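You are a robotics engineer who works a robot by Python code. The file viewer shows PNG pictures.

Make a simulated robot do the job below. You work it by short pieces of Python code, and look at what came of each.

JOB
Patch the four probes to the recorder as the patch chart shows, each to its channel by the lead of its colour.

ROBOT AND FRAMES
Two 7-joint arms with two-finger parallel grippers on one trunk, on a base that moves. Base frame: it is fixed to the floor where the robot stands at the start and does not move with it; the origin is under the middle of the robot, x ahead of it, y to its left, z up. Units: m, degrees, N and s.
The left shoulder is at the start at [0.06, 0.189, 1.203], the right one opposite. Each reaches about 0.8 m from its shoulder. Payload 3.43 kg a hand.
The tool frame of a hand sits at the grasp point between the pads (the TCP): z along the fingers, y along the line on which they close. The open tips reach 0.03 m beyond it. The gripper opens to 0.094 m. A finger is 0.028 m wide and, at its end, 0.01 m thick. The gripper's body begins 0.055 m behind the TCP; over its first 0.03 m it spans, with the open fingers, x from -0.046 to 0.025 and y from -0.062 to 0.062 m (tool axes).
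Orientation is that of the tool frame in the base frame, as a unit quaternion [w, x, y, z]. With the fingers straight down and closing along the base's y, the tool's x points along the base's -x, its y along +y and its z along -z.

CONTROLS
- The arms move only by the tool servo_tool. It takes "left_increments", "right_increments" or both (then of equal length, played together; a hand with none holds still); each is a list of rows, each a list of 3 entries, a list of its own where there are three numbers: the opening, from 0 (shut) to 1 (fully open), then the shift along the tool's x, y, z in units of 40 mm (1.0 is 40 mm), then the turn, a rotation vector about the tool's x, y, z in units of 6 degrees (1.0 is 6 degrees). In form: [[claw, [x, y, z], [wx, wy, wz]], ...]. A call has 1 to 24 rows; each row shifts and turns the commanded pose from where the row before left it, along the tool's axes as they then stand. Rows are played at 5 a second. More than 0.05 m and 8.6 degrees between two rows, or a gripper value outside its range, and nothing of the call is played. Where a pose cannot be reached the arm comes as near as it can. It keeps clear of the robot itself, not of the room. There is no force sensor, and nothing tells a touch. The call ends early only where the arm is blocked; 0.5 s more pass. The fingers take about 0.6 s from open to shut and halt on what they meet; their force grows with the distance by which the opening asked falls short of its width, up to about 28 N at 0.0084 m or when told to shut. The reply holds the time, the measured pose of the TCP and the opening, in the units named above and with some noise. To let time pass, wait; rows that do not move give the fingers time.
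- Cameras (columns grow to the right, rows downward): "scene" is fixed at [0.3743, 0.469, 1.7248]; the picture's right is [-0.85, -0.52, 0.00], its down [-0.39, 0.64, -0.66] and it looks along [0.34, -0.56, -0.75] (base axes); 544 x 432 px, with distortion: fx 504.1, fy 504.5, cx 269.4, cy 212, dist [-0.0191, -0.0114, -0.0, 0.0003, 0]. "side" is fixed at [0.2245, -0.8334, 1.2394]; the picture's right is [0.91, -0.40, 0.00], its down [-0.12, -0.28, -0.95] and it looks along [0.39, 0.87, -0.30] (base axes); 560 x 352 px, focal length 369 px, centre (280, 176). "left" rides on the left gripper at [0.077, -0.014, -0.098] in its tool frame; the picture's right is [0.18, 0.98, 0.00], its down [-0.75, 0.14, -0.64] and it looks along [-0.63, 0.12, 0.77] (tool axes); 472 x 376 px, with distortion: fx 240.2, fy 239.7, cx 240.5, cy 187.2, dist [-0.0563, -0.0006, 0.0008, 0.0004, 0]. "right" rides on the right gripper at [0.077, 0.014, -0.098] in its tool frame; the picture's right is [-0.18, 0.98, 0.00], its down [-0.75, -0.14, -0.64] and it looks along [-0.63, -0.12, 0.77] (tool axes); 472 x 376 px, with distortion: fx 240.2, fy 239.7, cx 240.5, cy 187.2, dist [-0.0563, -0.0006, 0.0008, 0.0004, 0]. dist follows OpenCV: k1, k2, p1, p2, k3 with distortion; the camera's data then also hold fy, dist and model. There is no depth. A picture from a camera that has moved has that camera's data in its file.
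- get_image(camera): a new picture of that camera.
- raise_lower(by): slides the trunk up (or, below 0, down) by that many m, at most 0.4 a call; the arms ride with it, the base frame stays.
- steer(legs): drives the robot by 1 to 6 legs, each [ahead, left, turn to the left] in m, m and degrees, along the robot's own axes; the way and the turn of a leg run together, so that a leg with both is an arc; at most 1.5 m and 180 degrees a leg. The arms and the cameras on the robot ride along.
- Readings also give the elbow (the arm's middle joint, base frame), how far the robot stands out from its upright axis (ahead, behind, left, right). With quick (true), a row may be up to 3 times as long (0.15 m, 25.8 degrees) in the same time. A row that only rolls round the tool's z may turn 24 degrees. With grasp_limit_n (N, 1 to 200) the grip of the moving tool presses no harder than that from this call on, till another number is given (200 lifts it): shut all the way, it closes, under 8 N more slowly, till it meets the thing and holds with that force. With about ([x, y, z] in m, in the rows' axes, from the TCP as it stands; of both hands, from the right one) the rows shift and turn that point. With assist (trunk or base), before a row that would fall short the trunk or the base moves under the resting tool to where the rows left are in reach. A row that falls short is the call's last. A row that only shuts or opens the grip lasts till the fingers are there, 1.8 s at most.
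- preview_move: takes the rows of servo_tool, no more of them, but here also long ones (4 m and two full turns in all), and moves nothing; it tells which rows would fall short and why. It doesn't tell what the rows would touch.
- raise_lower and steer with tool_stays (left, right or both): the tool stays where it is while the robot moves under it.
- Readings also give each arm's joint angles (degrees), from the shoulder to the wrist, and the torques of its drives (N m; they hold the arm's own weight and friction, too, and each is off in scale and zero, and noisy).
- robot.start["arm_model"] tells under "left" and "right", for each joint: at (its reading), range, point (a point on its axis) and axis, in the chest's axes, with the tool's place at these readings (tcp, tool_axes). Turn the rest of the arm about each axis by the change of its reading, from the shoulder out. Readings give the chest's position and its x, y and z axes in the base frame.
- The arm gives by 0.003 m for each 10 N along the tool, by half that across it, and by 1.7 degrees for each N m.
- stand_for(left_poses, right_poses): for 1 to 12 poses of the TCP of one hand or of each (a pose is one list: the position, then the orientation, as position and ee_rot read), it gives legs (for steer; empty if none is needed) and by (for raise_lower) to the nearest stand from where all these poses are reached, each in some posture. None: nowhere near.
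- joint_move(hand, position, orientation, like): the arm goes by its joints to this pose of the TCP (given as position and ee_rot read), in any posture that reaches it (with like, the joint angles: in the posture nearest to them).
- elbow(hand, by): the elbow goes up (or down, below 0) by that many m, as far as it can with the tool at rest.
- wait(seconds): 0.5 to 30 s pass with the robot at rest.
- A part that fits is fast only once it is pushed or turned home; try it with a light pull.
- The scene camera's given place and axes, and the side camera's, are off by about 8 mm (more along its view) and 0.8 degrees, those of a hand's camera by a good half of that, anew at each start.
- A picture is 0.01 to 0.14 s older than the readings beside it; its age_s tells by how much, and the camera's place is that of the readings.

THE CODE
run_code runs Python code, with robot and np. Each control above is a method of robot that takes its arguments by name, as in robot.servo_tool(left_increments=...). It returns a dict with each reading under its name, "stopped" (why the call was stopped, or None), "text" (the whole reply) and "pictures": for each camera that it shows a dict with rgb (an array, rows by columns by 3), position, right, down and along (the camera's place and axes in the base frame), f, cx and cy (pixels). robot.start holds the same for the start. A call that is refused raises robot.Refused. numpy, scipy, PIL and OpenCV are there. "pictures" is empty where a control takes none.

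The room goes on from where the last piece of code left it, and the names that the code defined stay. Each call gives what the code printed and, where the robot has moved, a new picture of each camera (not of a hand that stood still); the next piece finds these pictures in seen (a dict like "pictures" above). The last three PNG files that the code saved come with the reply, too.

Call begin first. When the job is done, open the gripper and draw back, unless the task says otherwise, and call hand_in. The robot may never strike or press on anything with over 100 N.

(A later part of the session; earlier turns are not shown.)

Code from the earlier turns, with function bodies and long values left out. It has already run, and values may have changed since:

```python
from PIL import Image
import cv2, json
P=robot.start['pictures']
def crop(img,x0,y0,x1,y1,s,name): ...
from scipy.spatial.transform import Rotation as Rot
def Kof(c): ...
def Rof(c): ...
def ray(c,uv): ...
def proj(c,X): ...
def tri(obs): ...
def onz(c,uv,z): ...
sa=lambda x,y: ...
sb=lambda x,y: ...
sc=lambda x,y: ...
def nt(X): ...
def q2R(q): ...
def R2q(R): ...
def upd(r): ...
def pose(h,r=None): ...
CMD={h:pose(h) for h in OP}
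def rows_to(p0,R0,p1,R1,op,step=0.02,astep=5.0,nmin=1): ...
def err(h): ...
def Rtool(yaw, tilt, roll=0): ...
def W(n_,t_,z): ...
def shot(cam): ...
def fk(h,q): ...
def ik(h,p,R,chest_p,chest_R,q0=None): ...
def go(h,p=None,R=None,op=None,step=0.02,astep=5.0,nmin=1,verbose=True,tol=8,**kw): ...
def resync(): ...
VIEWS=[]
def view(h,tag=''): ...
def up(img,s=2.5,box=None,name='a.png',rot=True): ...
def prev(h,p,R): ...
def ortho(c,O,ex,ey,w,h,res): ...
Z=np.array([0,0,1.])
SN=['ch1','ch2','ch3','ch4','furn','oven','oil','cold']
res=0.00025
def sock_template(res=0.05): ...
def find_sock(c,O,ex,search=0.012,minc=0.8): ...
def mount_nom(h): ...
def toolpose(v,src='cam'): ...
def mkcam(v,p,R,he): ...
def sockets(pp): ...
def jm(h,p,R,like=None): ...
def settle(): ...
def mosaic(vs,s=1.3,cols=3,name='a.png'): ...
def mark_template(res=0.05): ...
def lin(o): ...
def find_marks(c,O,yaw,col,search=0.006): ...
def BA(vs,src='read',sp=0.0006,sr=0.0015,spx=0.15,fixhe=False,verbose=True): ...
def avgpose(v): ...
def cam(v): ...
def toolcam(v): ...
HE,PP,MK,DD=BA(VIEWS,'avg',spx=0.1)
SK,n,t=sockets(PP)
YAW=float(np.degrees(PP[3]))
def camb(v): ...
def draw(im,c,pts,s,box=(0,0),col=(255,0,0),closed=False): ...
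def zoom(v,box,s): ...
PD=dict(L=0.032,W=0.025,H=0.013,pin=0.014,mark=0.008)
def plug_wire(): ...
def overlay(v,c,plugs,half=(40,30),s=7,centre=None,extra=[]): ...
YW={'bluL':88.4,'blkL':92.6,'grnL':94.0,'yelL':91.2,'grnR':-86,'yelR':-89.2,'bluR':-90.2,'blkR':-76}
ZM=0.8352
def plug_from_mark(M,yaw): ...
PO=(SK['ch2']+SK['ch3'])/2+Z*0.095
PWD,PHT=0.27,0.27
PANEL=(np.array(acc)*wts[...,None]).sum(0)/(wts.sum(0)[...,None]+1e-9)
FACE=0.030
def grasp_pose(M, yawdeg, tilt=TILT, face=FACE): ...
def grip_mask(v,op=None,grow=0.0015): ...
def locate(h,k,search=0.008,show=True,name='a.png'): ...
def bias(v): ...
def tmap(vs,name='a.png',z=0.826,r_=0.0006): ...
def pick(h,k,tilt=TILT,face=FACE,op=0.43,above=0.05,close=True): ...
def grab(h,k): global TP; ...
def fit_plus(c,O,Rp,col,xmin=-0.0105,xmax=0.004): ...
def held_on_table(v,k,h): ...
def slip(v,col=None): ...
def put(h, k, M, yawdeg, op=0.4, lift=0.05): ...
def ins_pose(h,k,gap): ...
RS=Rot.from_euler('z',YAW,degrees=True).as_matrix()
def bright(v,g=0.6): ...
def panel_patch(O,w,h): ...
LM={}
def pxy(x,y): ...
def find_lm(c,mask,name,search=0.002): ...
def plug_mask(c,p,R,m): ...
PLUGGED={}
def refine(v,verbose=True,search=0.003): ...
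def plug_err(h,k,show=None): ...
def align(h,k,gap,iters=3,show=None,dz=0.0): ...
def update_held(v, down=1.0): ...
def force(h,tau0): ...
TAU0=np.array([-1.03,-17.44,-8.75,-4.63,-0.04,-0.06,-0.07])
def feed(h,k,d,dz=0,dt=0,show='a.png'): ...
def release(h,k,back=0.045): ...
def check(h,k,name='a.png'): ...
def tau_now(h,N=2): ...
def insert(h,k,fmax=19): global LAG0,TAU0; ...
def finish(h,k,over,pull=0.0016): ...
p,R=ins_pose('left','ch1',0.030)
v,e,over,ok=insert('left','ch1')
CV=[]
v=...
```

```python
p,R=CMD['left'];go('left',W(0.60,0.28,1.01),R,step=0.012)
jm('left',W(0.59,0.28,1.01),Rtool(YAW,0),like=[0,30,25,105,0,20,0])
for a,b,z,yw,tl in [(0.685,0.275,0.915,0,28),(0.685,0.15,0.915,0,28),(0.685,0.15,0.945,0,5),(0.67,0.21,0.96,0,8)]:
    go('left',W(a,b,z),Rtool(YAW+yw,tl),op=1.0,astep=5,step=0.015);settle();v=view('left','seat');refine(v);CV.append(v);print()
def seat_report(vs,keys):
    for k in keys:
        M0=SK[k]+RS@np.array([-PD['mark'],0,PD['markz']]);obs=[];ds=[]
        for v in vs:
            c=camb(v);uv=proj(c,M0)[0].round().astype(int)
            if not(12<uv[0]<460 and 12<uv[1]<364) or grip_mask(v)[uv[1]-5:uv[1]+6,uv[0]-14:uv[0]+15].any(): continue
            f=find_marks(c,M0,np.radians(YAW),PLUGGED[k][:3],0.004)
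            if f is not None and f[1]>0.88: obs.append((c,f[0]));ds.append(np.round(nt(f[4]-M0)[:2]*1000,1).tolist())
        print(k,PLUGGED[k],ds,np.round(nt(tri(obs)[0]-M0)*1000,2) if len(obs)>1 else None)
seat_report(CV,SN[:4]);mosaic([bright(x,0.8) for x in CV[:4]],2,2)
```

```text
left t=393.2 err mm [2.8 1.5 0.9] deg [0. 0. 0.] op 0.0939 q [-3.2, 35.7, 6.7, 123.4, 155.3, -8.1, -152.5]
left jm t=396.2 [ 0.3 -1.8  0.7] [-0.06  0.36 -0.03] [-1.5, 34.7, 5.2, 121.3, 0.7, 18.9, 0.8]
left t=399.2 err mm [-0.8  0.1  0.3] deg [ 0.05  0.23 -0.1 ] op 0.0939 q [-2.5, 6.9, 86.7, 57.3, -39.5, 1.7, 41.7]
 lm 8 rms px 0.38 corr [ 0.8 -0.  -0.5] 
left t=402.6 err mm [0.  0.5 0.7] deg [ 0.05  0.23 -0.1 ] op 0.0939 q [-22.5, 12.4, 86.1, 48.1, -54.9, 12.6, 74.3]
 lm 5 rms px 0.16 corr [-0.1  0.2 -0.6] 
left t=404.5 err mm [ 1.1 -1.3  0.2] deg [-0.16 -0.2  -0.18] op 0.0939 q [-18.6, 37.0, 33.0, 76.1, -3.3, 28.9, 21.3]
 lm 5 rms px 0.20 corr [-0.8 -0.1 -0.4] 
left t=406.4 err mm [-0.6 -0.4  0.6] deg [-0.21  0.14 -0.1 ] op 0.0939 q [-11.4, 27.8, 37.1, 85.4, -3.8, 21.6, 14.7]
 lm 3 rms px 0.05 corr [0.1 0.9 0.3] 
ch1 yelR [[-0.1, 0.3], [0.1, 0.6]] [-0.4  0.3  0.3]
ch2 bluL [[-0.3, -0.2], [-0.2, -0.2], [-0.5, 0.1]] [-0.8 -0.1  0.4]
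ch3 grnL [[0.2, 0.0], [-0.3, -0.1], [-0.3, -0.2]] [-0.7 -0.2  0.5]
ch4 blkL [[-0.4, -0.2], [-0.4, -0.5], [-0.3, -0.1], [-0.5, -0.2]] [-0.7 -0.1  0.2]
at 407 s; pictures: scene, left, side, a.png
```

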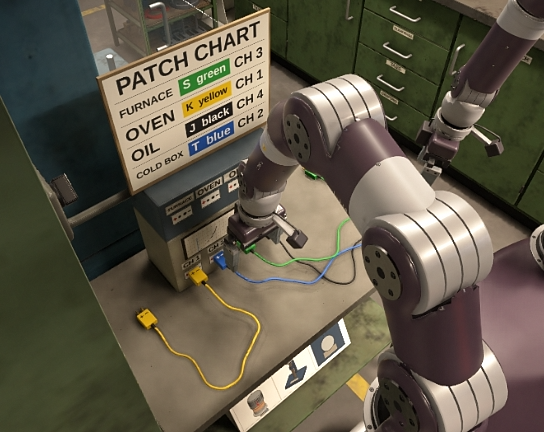

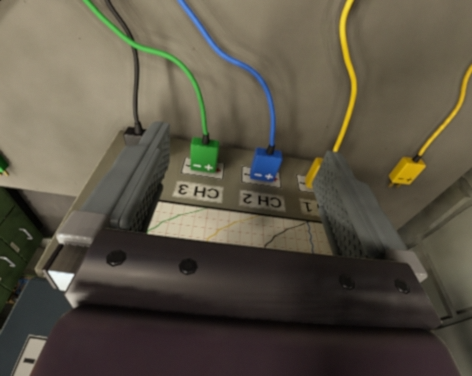

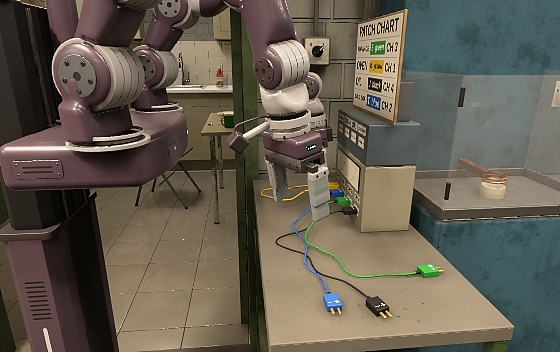

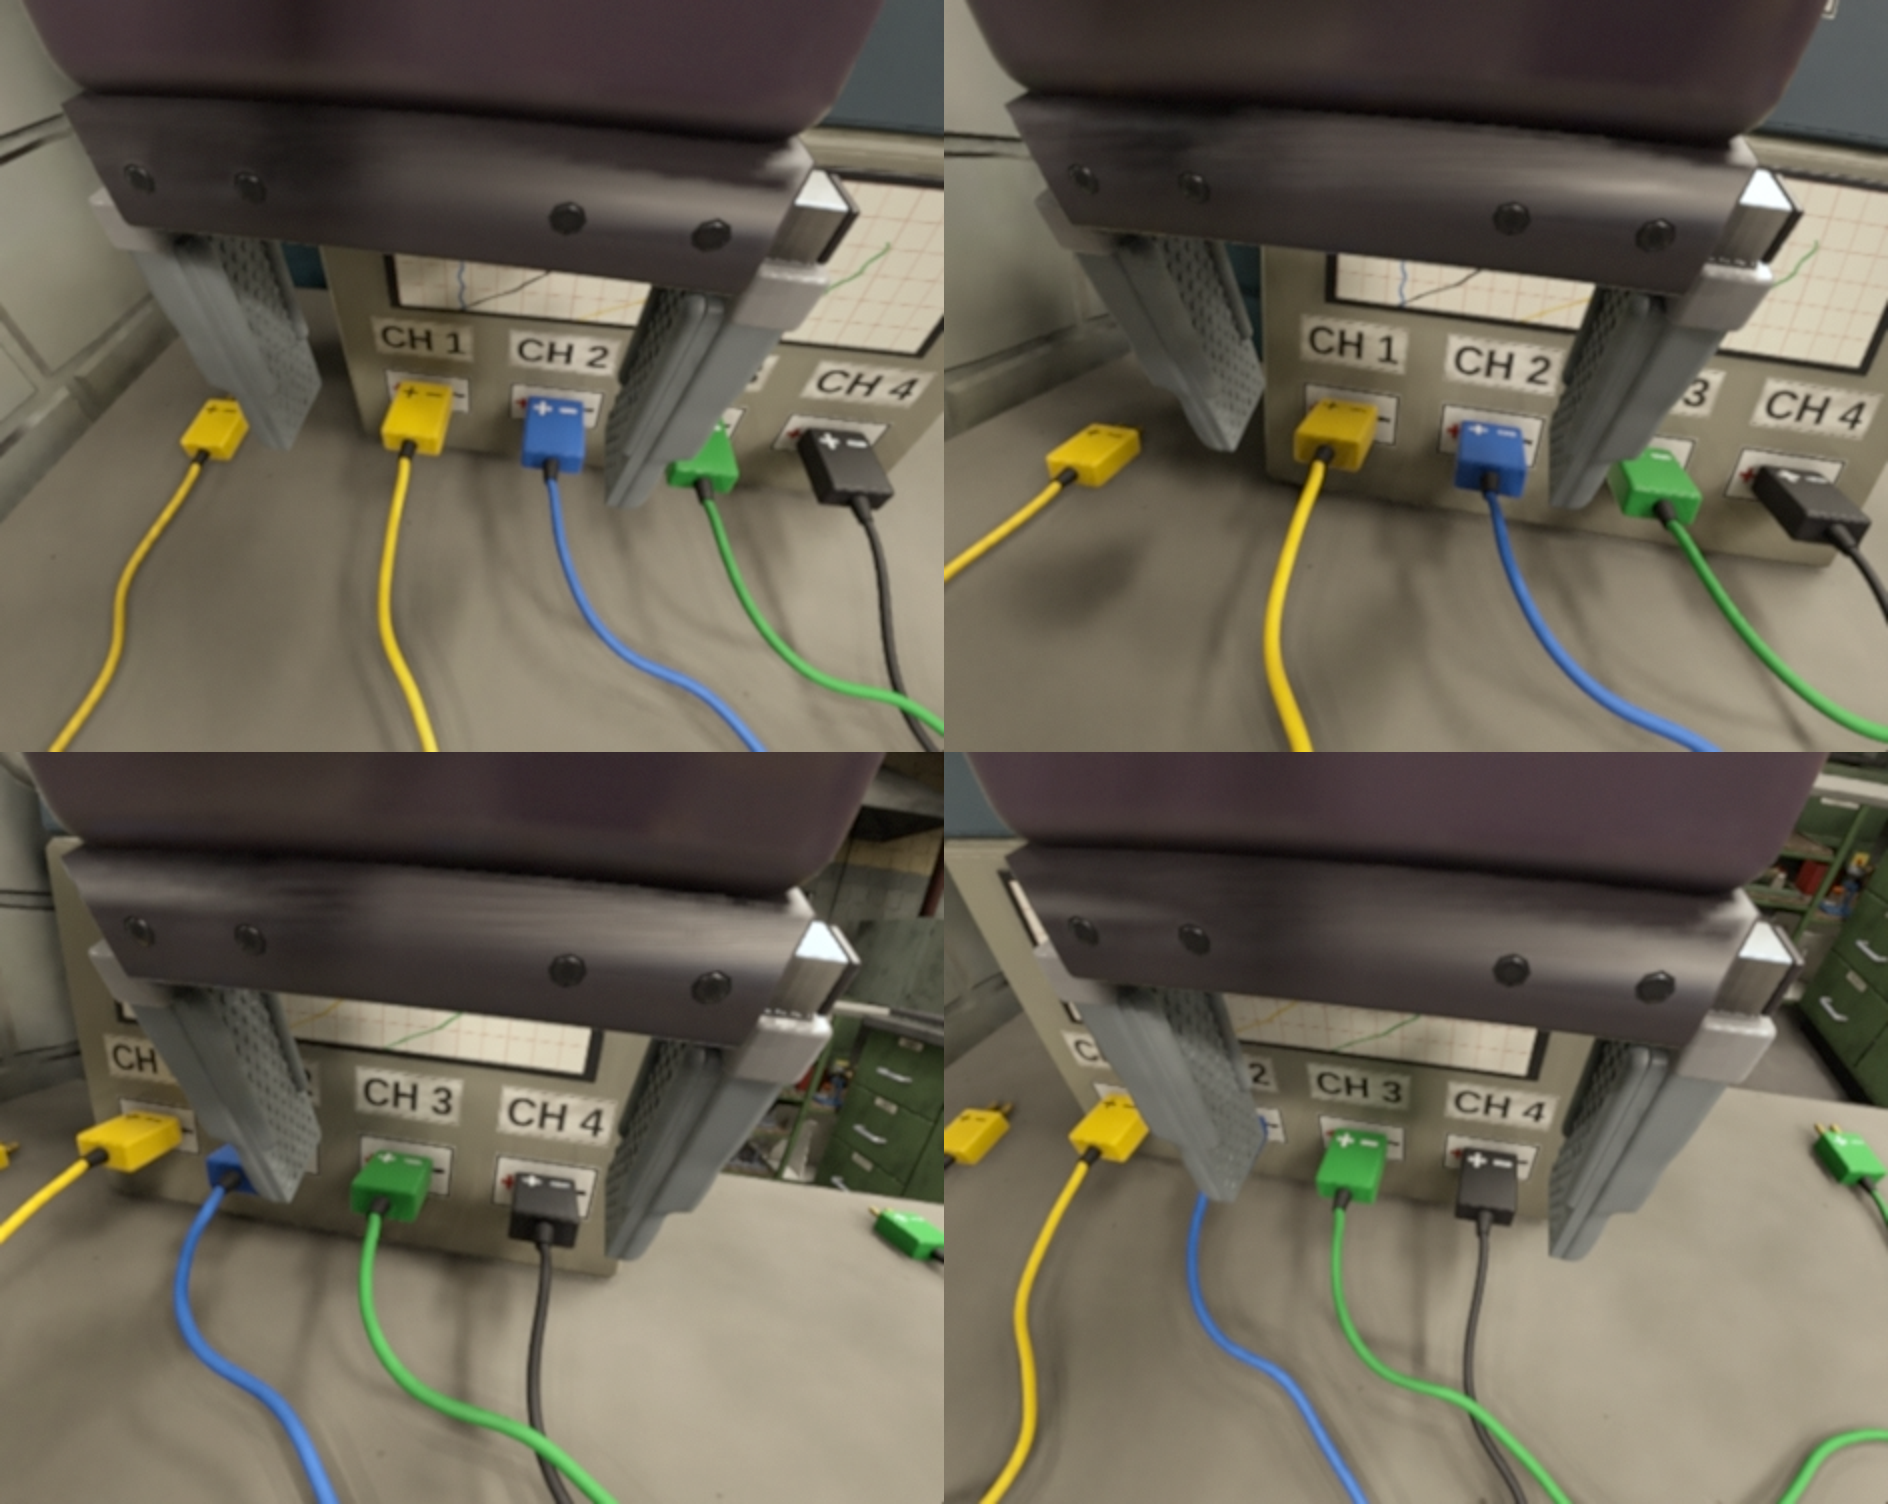

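```python
go('left',W(0.58,0.30,1.02),Rtool(YAW,3),step=0.015)
go('left',W(0.50,0.39,1.03),Rtool(YAW+25,0),step=0.015)
X=onz(P['side'],(430,269),0.844);print(nt(X))
go('right',W(0.72,-0.12,0.96),Rtool(YAW+10,20),op=0.43,astep=6);settle()
MK['grnR']=W(0.825,-0.095,ZM);YW['grnR']=10
v,f=locate('right','grnR',search=0.025)
Rh=Rot.from_euler('z',YAW,degrees=True).as_matrix()
for tr in (0.10,0.14,0.18):
    for zc in (1.3,1.4):
        out=[]
        for k in ('furn','oil','cold'):
            q,e,m=ik('right',SK[k]-n*FACE+Z*0.0275,Rtool(YAW,25),W(0.19,tr,zc),Rh,[-35,50,15,80,-40,25,70]);out.append((k,np.round(q).astype(int).tolist(),round(e,1)))
        print(tr,zc,out)
```

```text
left t=409.3 err mm [-0.5 -0.6  2.3] deg [ 0.01 -0.02 -0.04] op 0.0939 q [1.9, 7.4, 38.7, 105.9, 0.3, 25.0, -2.1]
left t=411.7 err mm [ 1.8 -0.2  1.1] deg [-0.02  0.34 -0.09] op 0.0939 q [22.0, -1.1, 39.9, 116.4, 0.2, 25.0, 2.7]
[ 0.8293 -0.1209  0.844 ]
right t=413.9 err mm [2.  0.3 0.6] deg [0.03 0.15 0.  ] op 0.0408 q [6.2, 47.3, 3.6, 105.3, 50.3, 7.1, -65.5]
grnR [ 0.8419 -0.1104  0.8352] moved [ 16.9 -15.4   0. ] yaw 5.0 q 0.962 scale 1.04
0.1 1.3 [('furn', [-45, 70, -2, 56, -27, 40, 64], np.float64(0.0)), ('oil', [-34, 49, 14, 79, -40, 22, 69], np.float64(0.0)), ('cold', [-28, 44, 15, 88, -49, 15, 74], np.float64(0.0))]
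0.1 1.4 [('furn', [-45, 85, -2, 46, -30, 37, 67], np.float64(0.0)), ('oil', [-35, 62, 18, 69, -55, 17, 85], np.float64(0.0)), ('cold', [-28, 58, 20, 78, -80, 11, 106], np.float64(0.0))]
0.14 1.3 [('furn', [-42, 64, -1, 69, -31, 33, 67], np.float64(0.0)), ('oil', [-30, 46, 15, 85, -45, 17, 72], np.float64(0.0)), ('cold', [-23, 39, 23, 88, -53, 12, 73], np.float64(0.0))]
0.14 1.4 [('furn', [-42, 75, 7, 56, -36, 28, 72], np.float64(0.0)), ('oil', [-30, 60, 18, 76, -70, 13, 98], np.float64(0.0)), ('cold', [-23, 54, 25, 80, -99, 10, 120], np.float64(0.0))]
0.18 1.3 [('furn', [-39, 55, 11, 72, -35, 27, 68], np.float64(0.0)), ('oil', [-26, 44, 15, 91, -53, 13, 76], np.float64(0.0)), ('cold', [-18, 35, 28, 89, -56, 9, 72], np.float64(0.0))]
0.18 1.4 [('furn', [-39, 66, 17, 60, -43, 23, 76], np.float64(0.0)), ('oil', [-26, 56, 21, 80, -89, 11, 113], np.float64(0.0)), ('cold', [-18, 47, 37, 75, -108, 8, 124], np.float64(0.0))]
at 414 s; pictures: scene, right, left, side, a.png
```

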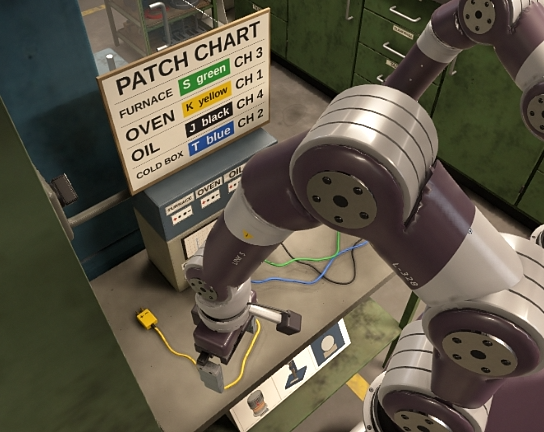

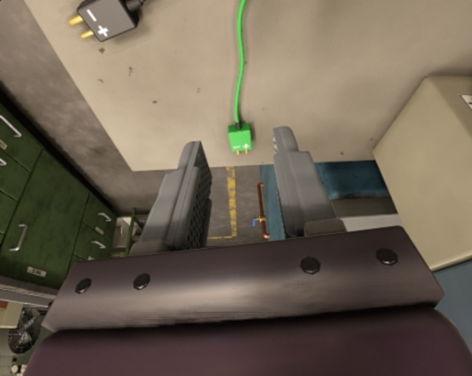

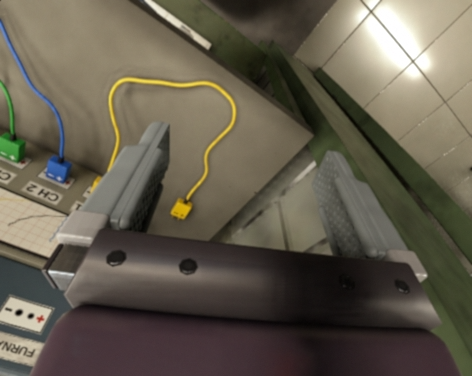

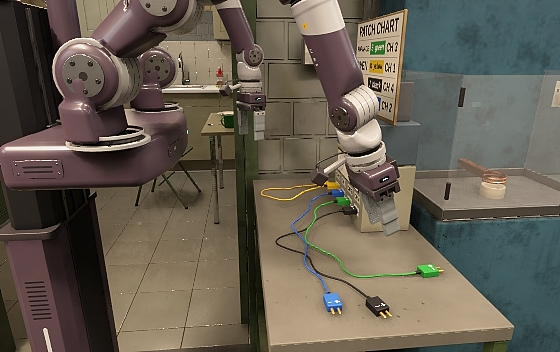

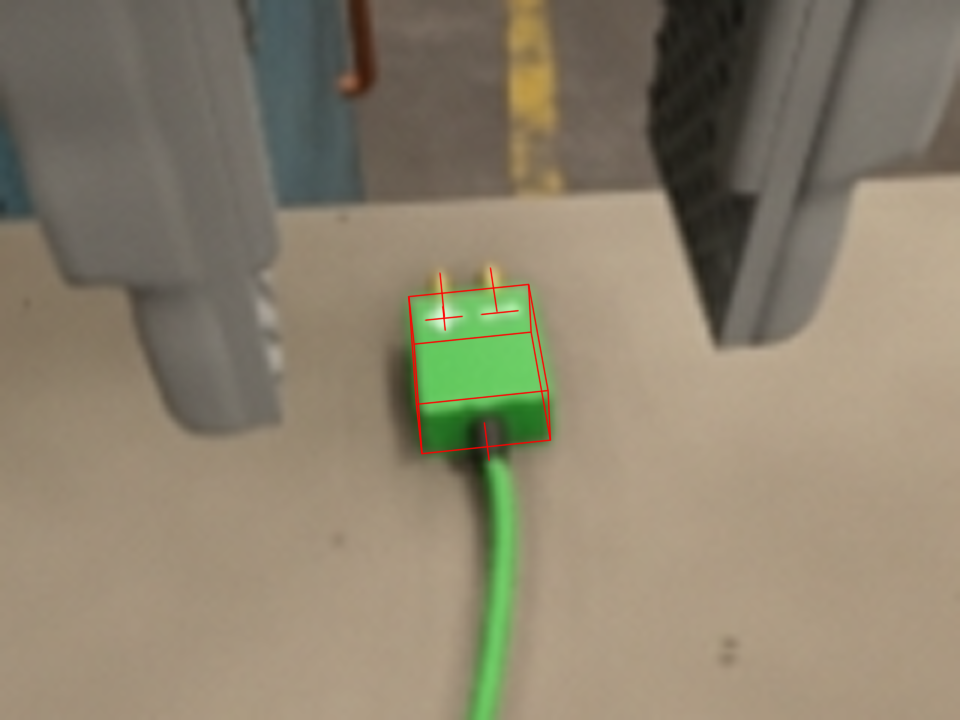

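```python
go('left',W(0.45,0.36,1.0),Rtool(YAW+80,0),step=0.015,astep=7)
go('right',W(0.74,-0.16,0.96),Rtool(YAW+5,24))
r=upd(robot.steer(legs=[[0,0.04,0]]));resync();print(nt(np.array(r['chest position'])),nt(pose('left')[0]))
v=pick('right','grnR',above=0.045,face=0.0305)
```

```text
left t=416.4 err mm [-0.2  0.9  1. ] deg [-0.1  -0.06  0.29] op 0.0939 q [19.7, -5.5, 46.5, 126.0, 0.5, 12.9, 60.1]
right t=417.5 err mm [ 2.   0.  -0.7] deg [-0.21 -0.02  0.19] op 0.0408 q [10.9, 43.2, 15.6, 94.8, 63.8, 7.1, -78.5]
[0.191  0.1433 1.2049] [0.4492 0.402  0.9992]
right t=420.8 err mm [-1.  -2.8  1.5] deg [-0.01  0.12 -0.11] op 0.0408 q [8.7, 71.3, -5.8, 81.5, 33.2, 10.3, -45.2]
grnR [ 0.8418 -0.1101  0.8352] moved [-0.1  0.3  0. ] yaw 6.0 q 0.981 scale 1.026
grnR [ 0.8417 -0.1106  0.8352] moved [-0.1 -0.5  0. ] yaw 5.8 q 0.967 scale 1.03
grnR [ 0.8417 -0.1106  0.8352] moved [ 0.1 -0.   0. ] yaw 5.9 q 0.967 scale 1.003
tool-goal [ 1.  -0.1 -0.8] [-0.18 -0.34  0.31]
right t=427.2 err mm [-1.  -1.4  0.1] deg [ 0.03 -0.2  -0.07] op 0.0249 q [8.7, 76.8, -1.9, 74.2, 45.0, 8.9, -58.3]
plug in tool [-14.78   0.17  36.63] [-179.86  -25.16 -180.  ] face ahead 29.0 tool z 0.8553 q 0.933
at 428 s; pictures: scene, right, left, side, a.png
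```

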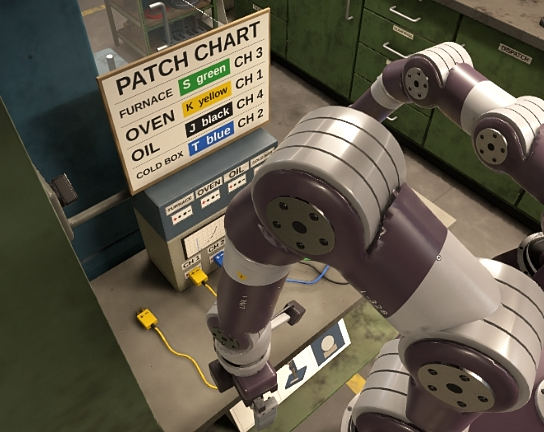

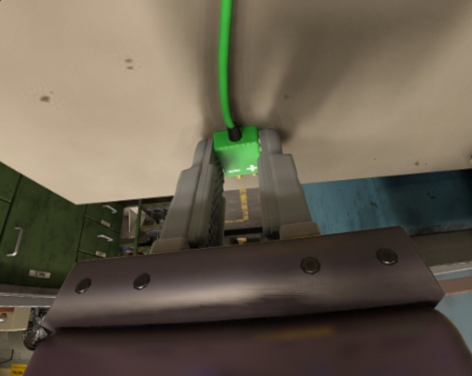

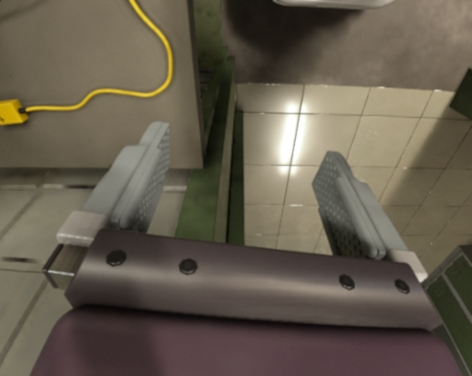

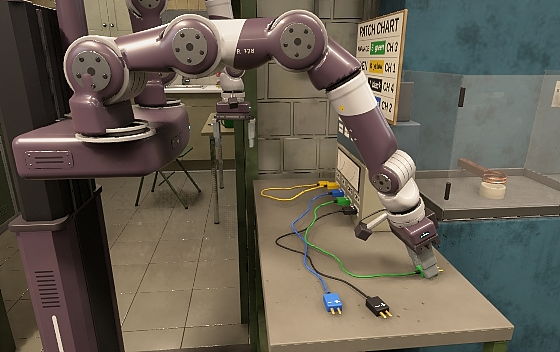

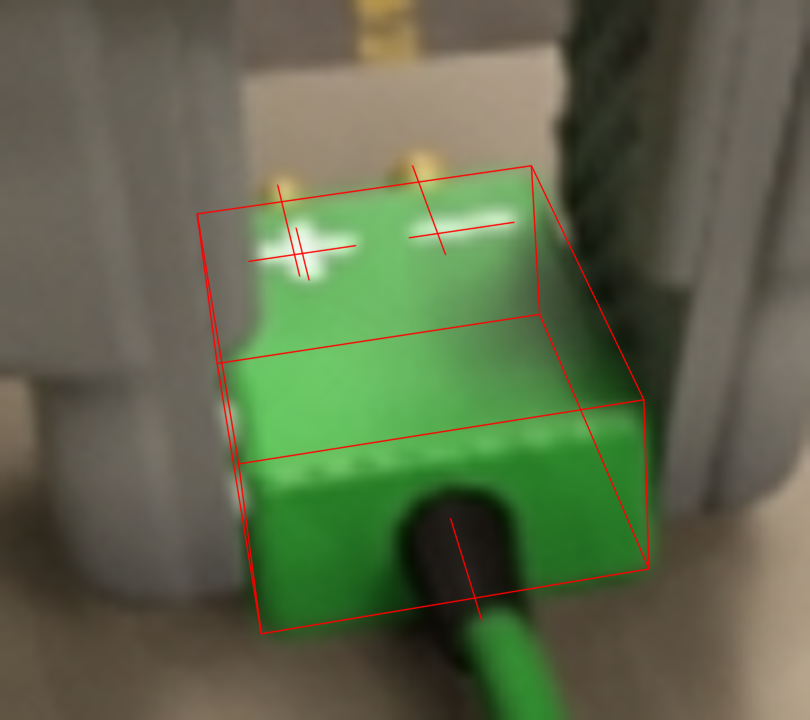

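```python
go('right',CMD['right'][0]+Z*0.03-n*0.01,step=0.008);settle();v=view('right');slip(v)
go('right',W(0.73,-0.05,0.98),Rtool(YAW,25),step=0.012)
go('right',W(0.685,0.02,1.03),Rtool(YAW,25),step=0.012)
r=upd(robot.raise_lower(by=0.09));resync()
go('right',W(0.685,0.17,1.14),Rtool(YAW,25),step=0.012);settle();v=view('right');slip(v)
s=shot('side');up(s['rgb'],4,(220,60,500,330),'b.png',False)
```

```text
right t=429.0 err mm [-1.2 -0.8  0.2] deg [ 0.03 -0.2  -0.07] op 0.0249 q [8.8, 69.5, 0.9, 79.5, 48.8, 8.4, -62.2]
slip mm [ 0. -0. -0.] q 0.931 op 0.0249
right t=432.4 err mm [-1.9 -1.9  0.7] deg [-0.02 -0.25 -0.11] op 0.0249 q [0.5, 33.9, 25.1, 95.7, 67.9, 0.2, -68.3]
right t=434.7 err mm [-1.9 -0.9 -0.8] deg [-0.02 -0.25 -0.11] op 0.0249 q [-11.0, 31.7, 7.0, 117.5, 77.6, -4.7, -67.6]
right t=440.1 err mm [-1.3 -0.1  1.1] deg [ 0.27  0.15 -0.07] op 0.0249 q [-32.0, 44.6, -12.7, 113.0, 135.9, -18.4, -107.8]
slip mm [0.07 0.03 0.  ] q 0.951 op 0.0249
at 441 s; pictures: scene, right, left, side, b.png
```

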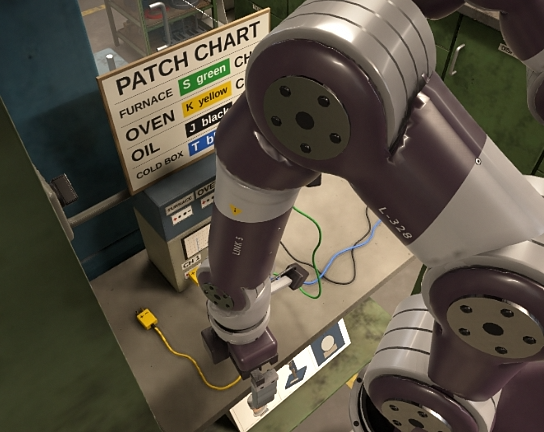

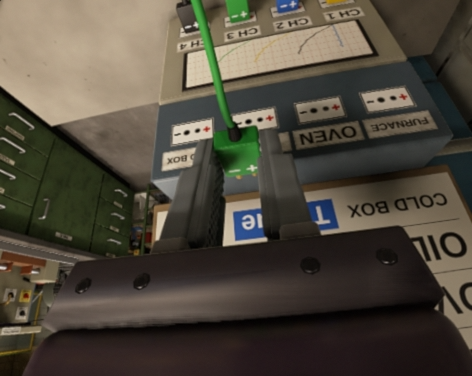

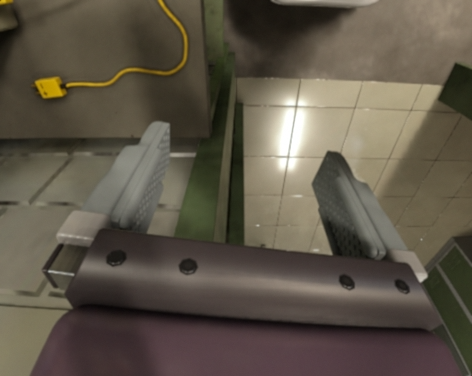

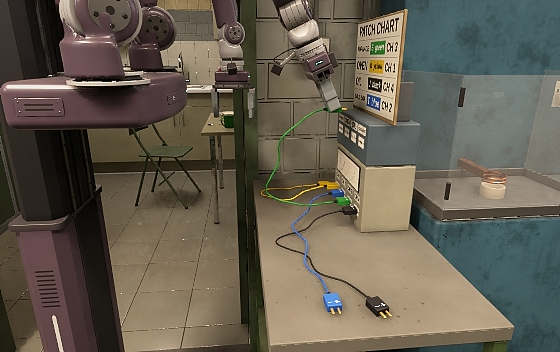

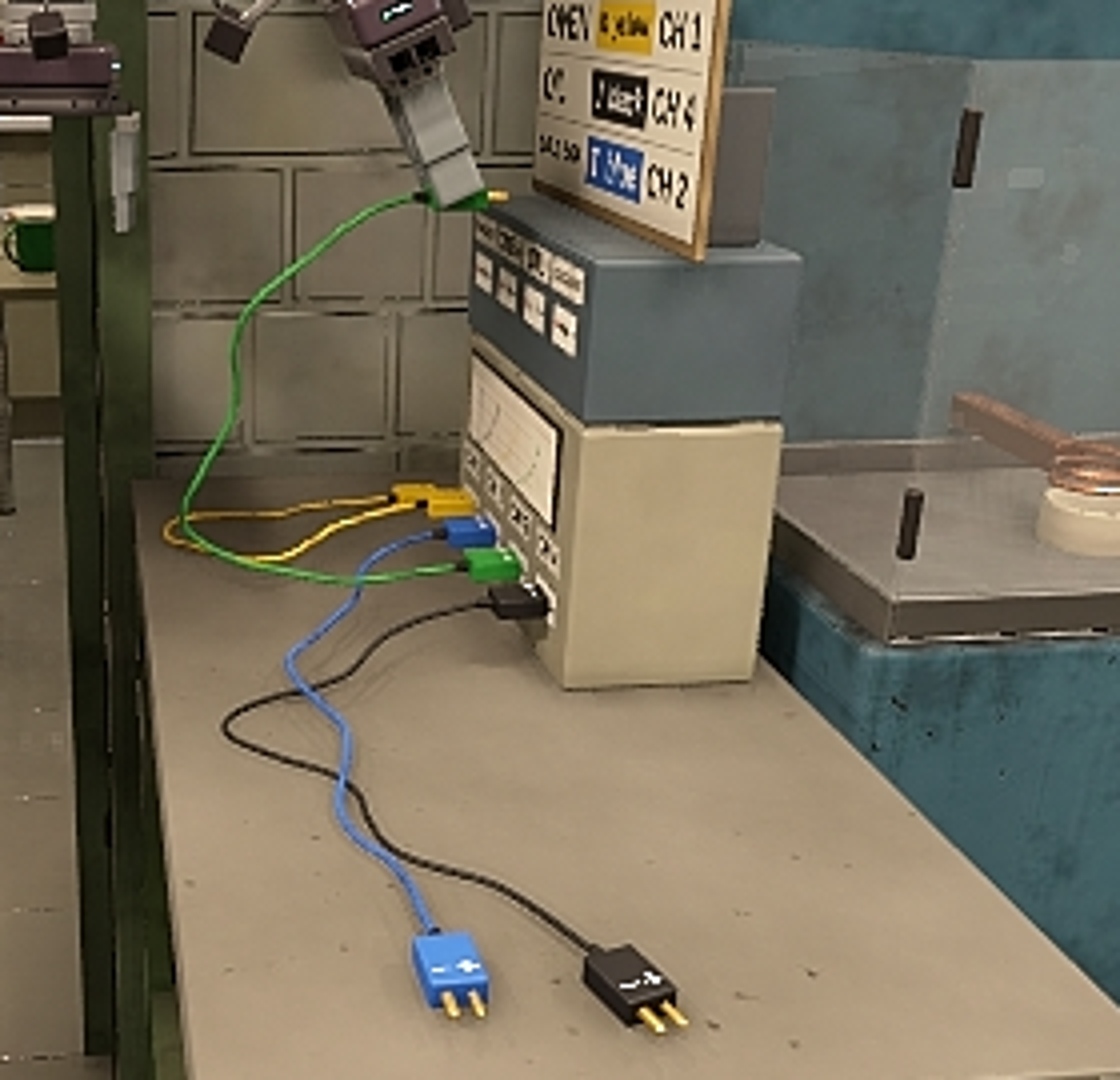

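```python
acc=[];wts=[]
for v in VIEWS[:34]:
    if len(v.get('obs',{}))<2: continue
    c=camb(v);o=ortho(c,PO,-t,-Z,PWD,PHT,res).astype(np.float32)
    cm=dict(c);cm['rgb']=(1-grip_mask(v)).astype(np.float32);m=ortho(cm,PO,-t,-Z,PWD,PHT,res)>0.99
    xs=(np.arange(o.shape[1])+.5)*res-PWD/2;ys=(np.arange(o.shape[0])+.5)*res-PHT/2
    X=PO+xs[None,:,None]*-t+ys[:,None,None]*-Z-c['position'];d=np.linalg.norm(X,axis=2);ca=(X@c['along'])/d
    w=((X@n)/d/d**2)**2*(ca>0.6)*cv2.GaussianBlur(cv2.erode(m.astype(np.uint8),np.ones((21,21))).astype(np.float32),(0,0),8)*m
    acc.append(o);wts.append(w)
wts=np.array(wts);PANEL2=(np.array(acc)*wts[...,None]).sum(0)/(wts.sum(0)[...,None]+1e-9)
PANEL[:300]=PANEL2[:300];PL=lin(PANEL.clip(0,255))@np.array([.3,.59,.11],np.float32)
for k in SN[4:]:
    for j,o in enumerate((0.017,0,-0.017)): LM[k+'_%d'%j]=(SK[k]+Z*0.029+t*o,0.018,0.015)
Image.fromarray(PANEL[:420].clip(0,255).astype(np.uint8)).save('b.png')
p,R=ins_pose('right','furn',0.032)
print(prev('right',p,R))
go('right',p+Z*0.035-n*0.005,R,step=0.01)
go('right',p,R,step=0.008);settle();v=view('right');update_held(v,0.85)
v=align('right','furn',0.020,4,'a.png')
```

```text
every row is in reach
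right t=443.8 err mm [-0.2 -0.8 -0.6] deg [ 0.34  0.28 -0.1 ] op 0.0249 q [-44.9, 61.3, -13.8, 88.0, 145.1, -31.1, -106.9]
right t=445.4 err mm [ 1.2 -0.9  0.5] deg [-0.14  0.12 -0.19] op 0.0249 q [-44.7, 65.4, -12.4, 85.3, 141.3, -28.9, -103.1]
slip mm [0.08 0.04 0.  ] q 0.944 op 0.0249
 plug moved [0.01 0.05 0.04]
 lm 21 rms px 0.34 corr [-0.7 -0.1  0.1] | face(n,t,z) mm [-32.3  -1.    0.4] tip [-17.3  -1.    0.4] ang [-0.06  0.02 -0.09] lag [-0.3 -0.9  0.4]
 lm 19 rms px 0.40 corr [-0.5  0.3  0.1] | face(n,t,z) mm [-20.2  -0.4  -0.4] tip [-5.2 -0.4 -0.4] ang [-0.06  0.02 -0.11] lag [-0.5 -1.3 -0. ]
 lm 19 rms px 0.39 corr [-0.5  0.3  0.1] | face(n,t,z) mm [-20.2  -0.4  -0.4] tip [-5.2 -0.4 -0.4] ang [-0.06  0.02 -0.11] lag [-0.6 -1.6 -0.4]
 lm 18 rms px 0.26 corr [-0.4  1.2  0.4] | face(n,t,z) mm [-19.6  -0.    0.4] tip [-4.6 -0.   0.4] ang [-0.08  0.01 -0.14] lag [-0.3 -1.5  0. ]
at 449 s; pictures: scene, right, side, b.png, a.png
```

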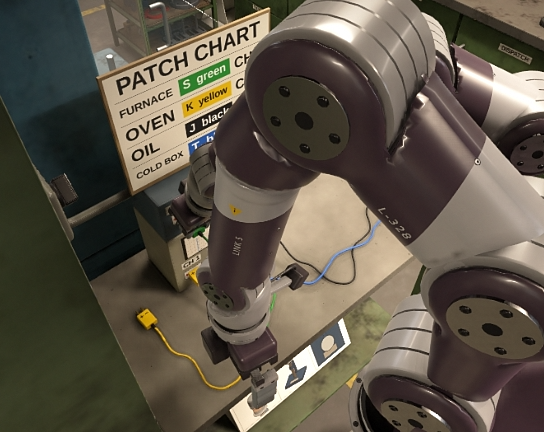

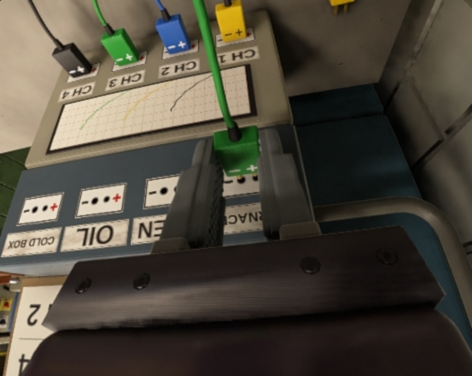

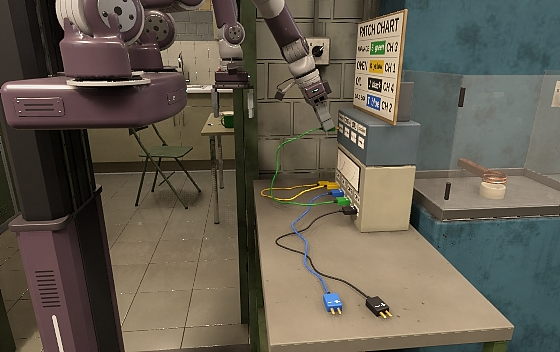

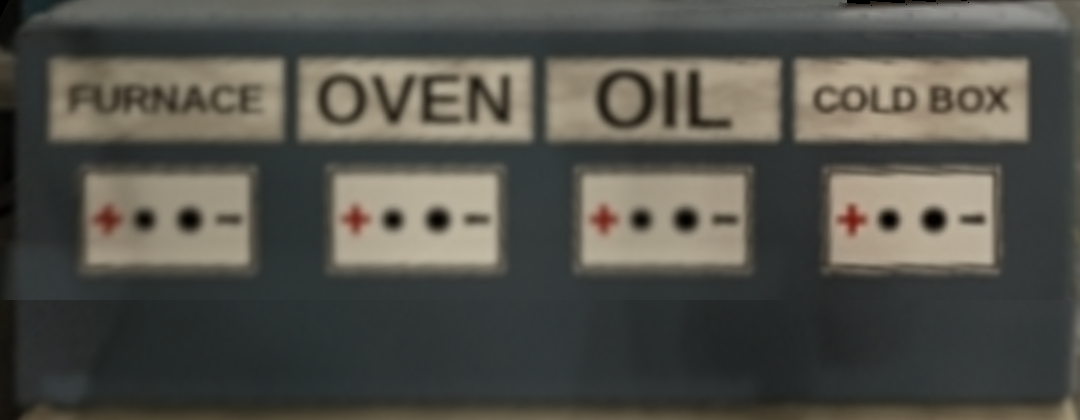

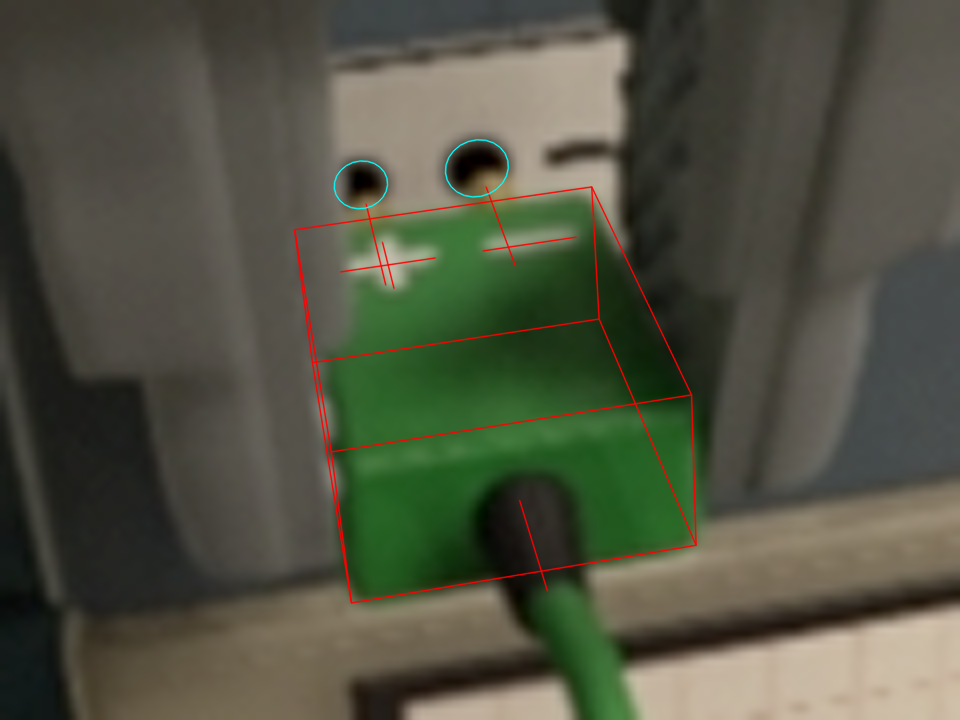

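```python
def insert(h,k,fmax=19):
    global TAU0,LAG0
    go(h,CMD[h][0]+n*0.003,step=0.002,verbose=False);TAU0=tau_now(h)
    v,e,Rp_=plug_err(h,k);LAG0=(v['pb']-CMD[h][0])@n
    dz,dt=-0.7*(e[2]-0.0002),-0.7*e@t;last=e@n
    for i in range(16):
        g=-e@n;d=0.003 if g>0.009 else 0.002 if g>0.002 else 0.0013
        v,e,s,F=feed(h,k,d,dz,dt);dz=dt=0
        over=LAG0-(v['pb']-CMD[h][0])@n
        if (v['pb']-avgpose(v)[0])@n<-0.002: print('PANEL MOVES?');return v,e,over,False
        if np.linalg.norm(s)>0.001: print('SLIP');return v,e,over,False
        if -e@n>0.012 and (F[0]>9 or over>0.003): print('BLOCKED AT MOUTH');return v,e,over,False
        lim=0.0058 if -e@n<0.0018 else 0.0075
        if (F[0]>fmax+(4 if lim>0.006 else 0) or over>lim) and e@n-last<0.0005: print('STOPS at gap %.1f mm, over %.1f'%(-e@n*1000,over*1000));return v,e,over,True
        last=e@n
    return v,e,over,False
v,e,over,ok=insert('right','furn')
if ok and -e@n<0.0018: v=finish('right','furn',over)
```

```text
lm 19 rms px 0.42 corr [-0.6 -0.1  0.2] | face(n,t,z) mm [-17.1   0.9   0.4] tip [-2.1  1.   0.5] ang [ 0.26 -0.23  0.34] lag [-0.8 -0.9 -0.1]
 lm 20 rms px 0.44 corr [-0.5  0.1  0.5] | face(n,t,z) mm [-13.8   0.2   0.7] tip [1.2 0.3 0.8] ang [ 0.27 -0.23  0.36] lag [-0.5 -1.1  0.3]
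slip mm [ 0.   -0.01  0.  ] q 0.948 op 0.0249
   force n,t,z [-0.8  0.   0.7]
 lm 18 rms px 0.32 corr [0.6 0.3 0.3] | face(n,t,z) mm [-11.3  -0.1   0.6] tip [ 3.7 -0.   0.6] ang [ 0.28 -0.14  0.32] lag [-1.  -1.3  0.3]
slip mm [-0.   -0.01 -0.  ] q 0.945 op 0.0249
   force n,t,z [ 5.5  0.1 -1.8]
 lm 20 rms px 0.45 corr [-0.8  0.2 -0.2] | face(n,t,z) mm [-9.9 -0.2  0.7] tip [ 5.1 -0.1  0.6] ang [0.15 0.25 0.37] lag [-2.4 -1.4  0.5]
slip mm [ 0.   -0.01  0.  ] q 0.941 op 0.0249
   force n,t,z [ 7.2 -1.2  1. ]
 lm 20 rms px 0.44 corr [ 0.2 -0.4  0.3] | face(n,t,z) mm [-6.9  0.1  0.7] tip [8.1 0.1 0.6] ang [0.1  0.18 0.23] lag [-2.5 -1.   0.5]
slip mm [-0.02 -0.01  0.  ] q 0.942 op 0.0249
   force n,t,z [ 9.1  2.3 -2.2]
 lm 21 rms px 0.43 corr [-0.4 -0.5 -0.2] | face(n,t,z) mm [-6.1  0.1  0.7] tip [8.9 0.2 0.6] ang [0.11 0.31 0.37] lag [-3.6 -1.1  0.6]
slip mm [-0.02 -0.01 -0.  ] q 0.929 op 0.0249
   force n,t,z [11.1  0.2 -0.8]
 lm 20 rms px 0.46 corr [-0.1 -0.7  0.1] | face(n,t,z) mm [-5.3  0.2  0.7] tip [9.7 0.2 0.6] ang [0.11 0.43 0.32] lag [-4.7 -1.   0.7]
slip mm [-0.03 -0.01  0.  ] q 0.937 op 0.0249
   force n,t,z [15.3  1.1 -1.5]
 lm 20 rms px 0.47 corr [-0.5 -0.2 -0.4] | face(n,t,z) mm [-2.3 -0.   0.7] tip [12.7  0.   0.6] ang [0.11 0.33 0.24] lag [-3.8 -1.1  0.6]
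slip mm [-0.04 -0.01  0.  ] q 0.927 op 0.0249
   force n,t,z [11.9  1.1 -0.9]
 lm 18 rms px 0.47 corr [ 0.1 -0.4  1.3] | face(n,t,z) mm [-0.8  0.   0.7] tip [14.2  0.1  0.6] ang [0.08 0.4  0.22] lag [-4.3 -1.   0.6]
slip mm [-0.06 -0.01 -0.  ] q 0.923 op 0.0249
   force n,t,z [14.3  1.3 -1.9]
 lm 18 rms px 0.46 corr [ 0.1 -0.4  1.3] | face(n,t,z) mm [-0.8  0.   0.7] tip [14.2  0.1  0.6] ang [0.06 0.49 0.22] lag [-5.6 -1.   0.7]
slip mm [-0.06 -0.02  0.  ] q 0.923 op 0.0249
   force n,t,z [18.7  2.4 -2.8]
 lm 19 rms px 0.49 corr [-0.4 -0.2  0.1] | face(n,t,z) mm [-0.9  0.   0.7] tip [14.1  0.1  0.5] ang [0.03 0.6  0.18] lag [-6.8 -1.   0.8]
slip mm [-0.08 -0.01 -0.  ] q 0.918 op 0.0249
   force n,t,z [22.6  1.7 -2.7]
STOPS at gap 0.9 mm, over 6.0
 lm 19 rms px 0.49 corr [-0.4 -0.2  0.1] | face(n,t,z) mm [-0.9  0.   0.7] tip [14.1  0.1  0.6] ang [0.03 0.6  0.19] lag [-6.8 -1.   0.8]
 lm 19 rms px 0.49 corr [-0.2 -0.3  0.5] | face(n,t,z) mm [-1.   0.1  0.6] tip [14.   0.1  0.6] ang [ 0.21 -0.02  0.22] lag [ 0.4 -1.1  0.3]
slip mm [-0.07 -0.01  0.  ] q 0.921 op 0.0249
   force n,t,z [-1.9 -0.6  1.6]
 pull moved it 0.10 mm
 lm 19 rms px 0.48 corr [-0.4 -0.2  0.6] | face(n,t,z) mm [-0.9  0.1  0.7] tip [14.1  0.1  0.6] ang [-0.03  0.48  0.15] lag [-5.9 -0.9  0.7]
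slip mm [-0.08 -0.02 -0.  ] q 0.922 op 0.0249
   force n,t,z [19.2  2.9 -3.9]
 after press 0.03 mm
right t=469.2 err mm [ 0.7 -1.1 -0.1] deg [-0.04  0.33  0.04] op 0.0362 q [-44.6, 60.4, -12.5, 86.0, 146.1, -32.0, -108.9]
 lm 22 rms px 0.35 corr [-1.2 -0.6  0.5] furn grnR marks off home (mm) (array([0.2, 0. , 0. ]), np.float64(0.97), np.float64(0.7))
at 470 s; pictures: scene, right, side, a.png
```

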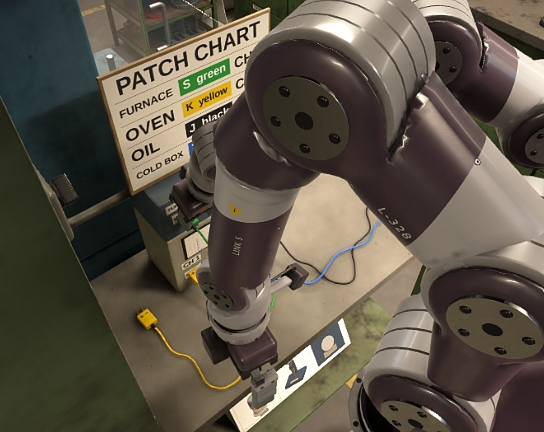

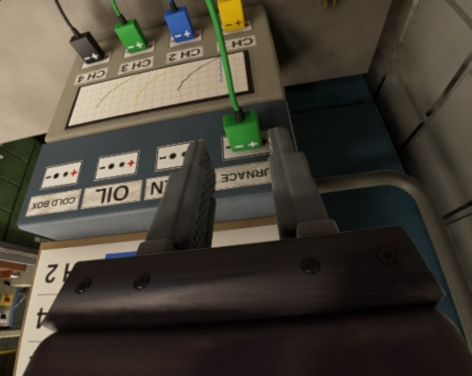

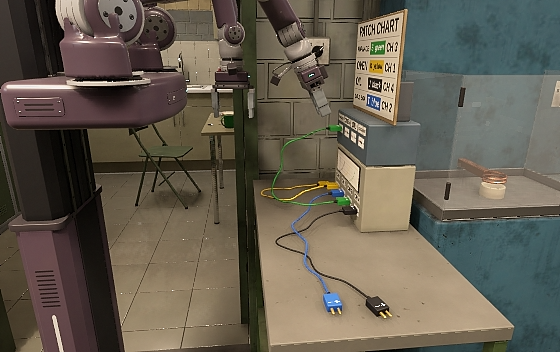

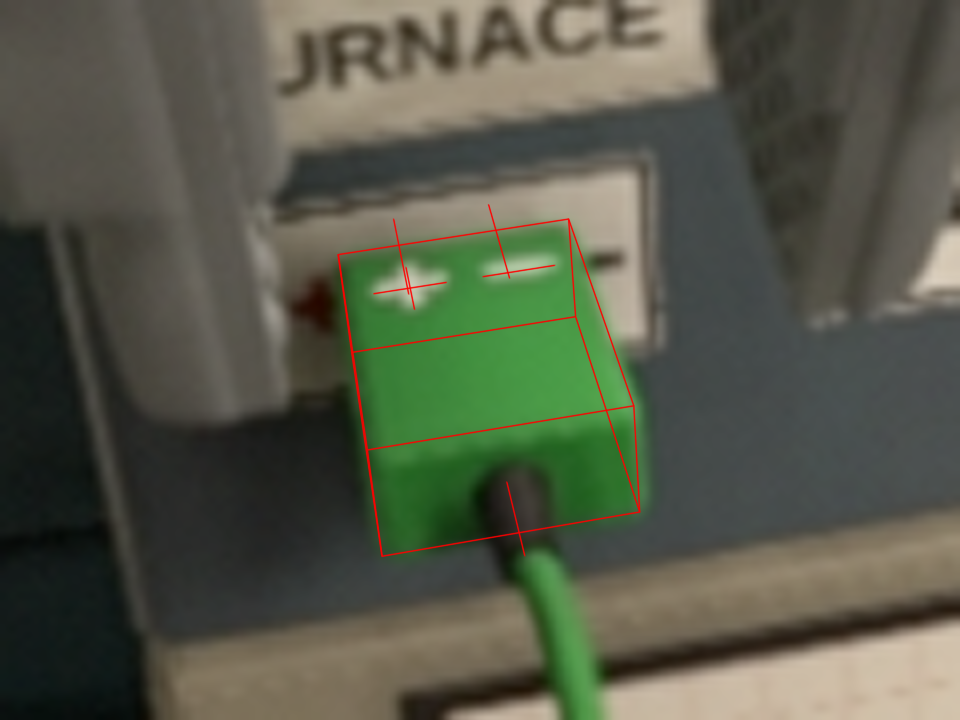

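```python
go('right',W(0.66,0.20,1.14),step=0.012)
go('right',W(0.58,-0.08,1.12),Rtool(YAW,20),step=0.02)
jm('right',W(0.54,-0.15,1.08),Rtool(YAW+20,5),like=[15,25,25,110,0,15,-35])
r=upd(robot.raise_lower(by=-0.06));resync()
X=onz(P['scene'],(147,318),0.844);print(nt(X))
go('left',W(0.55,0.41,1.02),Rtool(YAW+20,5),op=0.43,astep=7)
go('left',W(0.68,0.425,0.95),Rtool(YAW-8,22),astep=6,step=0.015);settle()
MK['yelL']=W(0.755,0.42,ZM);YW['yelL']=-10
v,f=locate('left','yelL',search=0.022)
```

```text
right t=472.1 err mm [-0.3 -2.4  0.7] deg [ 0.08  0.2  -0.04] op 0.0362 q [-37.2, 41.2, -6.9, 111.5, 131.9, -19.9, -99.4]
right t=475.6 err mm [-0.7 -3.5  1.1] deg [ 0.12 -0.2  -0.06] op 0.0362 q [7.8, -3.0, 47.1, 114.2, 58.1, 3.3, -65.3]
right jm t=477.7 [-0.9 -0.1  0.4] [ 0.03  0.07 -0.02] [21.6, 10.0, 41.5, 110.0, 12.7, 15.2, -53.7]
[0.7419 0.4222 0.844 ]
left t=481.3 err mm [-0.1 -1.4 -1.3] deg [ 0.03  0.07 -0.13] op 0.0402 q [14.6, 10.7, 40.8, 110.9, -2.5, 12.6, 7.7]
left t=483.7 err mm [ 0.1 -1.4 -1.6] deg [ 0.07  0.22 -0.09] op 0.0402 q [16.5, 15.8, 76.4, 57.2, 40.8, 13.8, -62.9]
yelL [0.7508 0.4285 0.8352] moved [-4.2  8.5  0. ] yaw 4.2 q 0.954 scale 1.024
at 484 s; pictures: scene, right, left, side, a.png
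```

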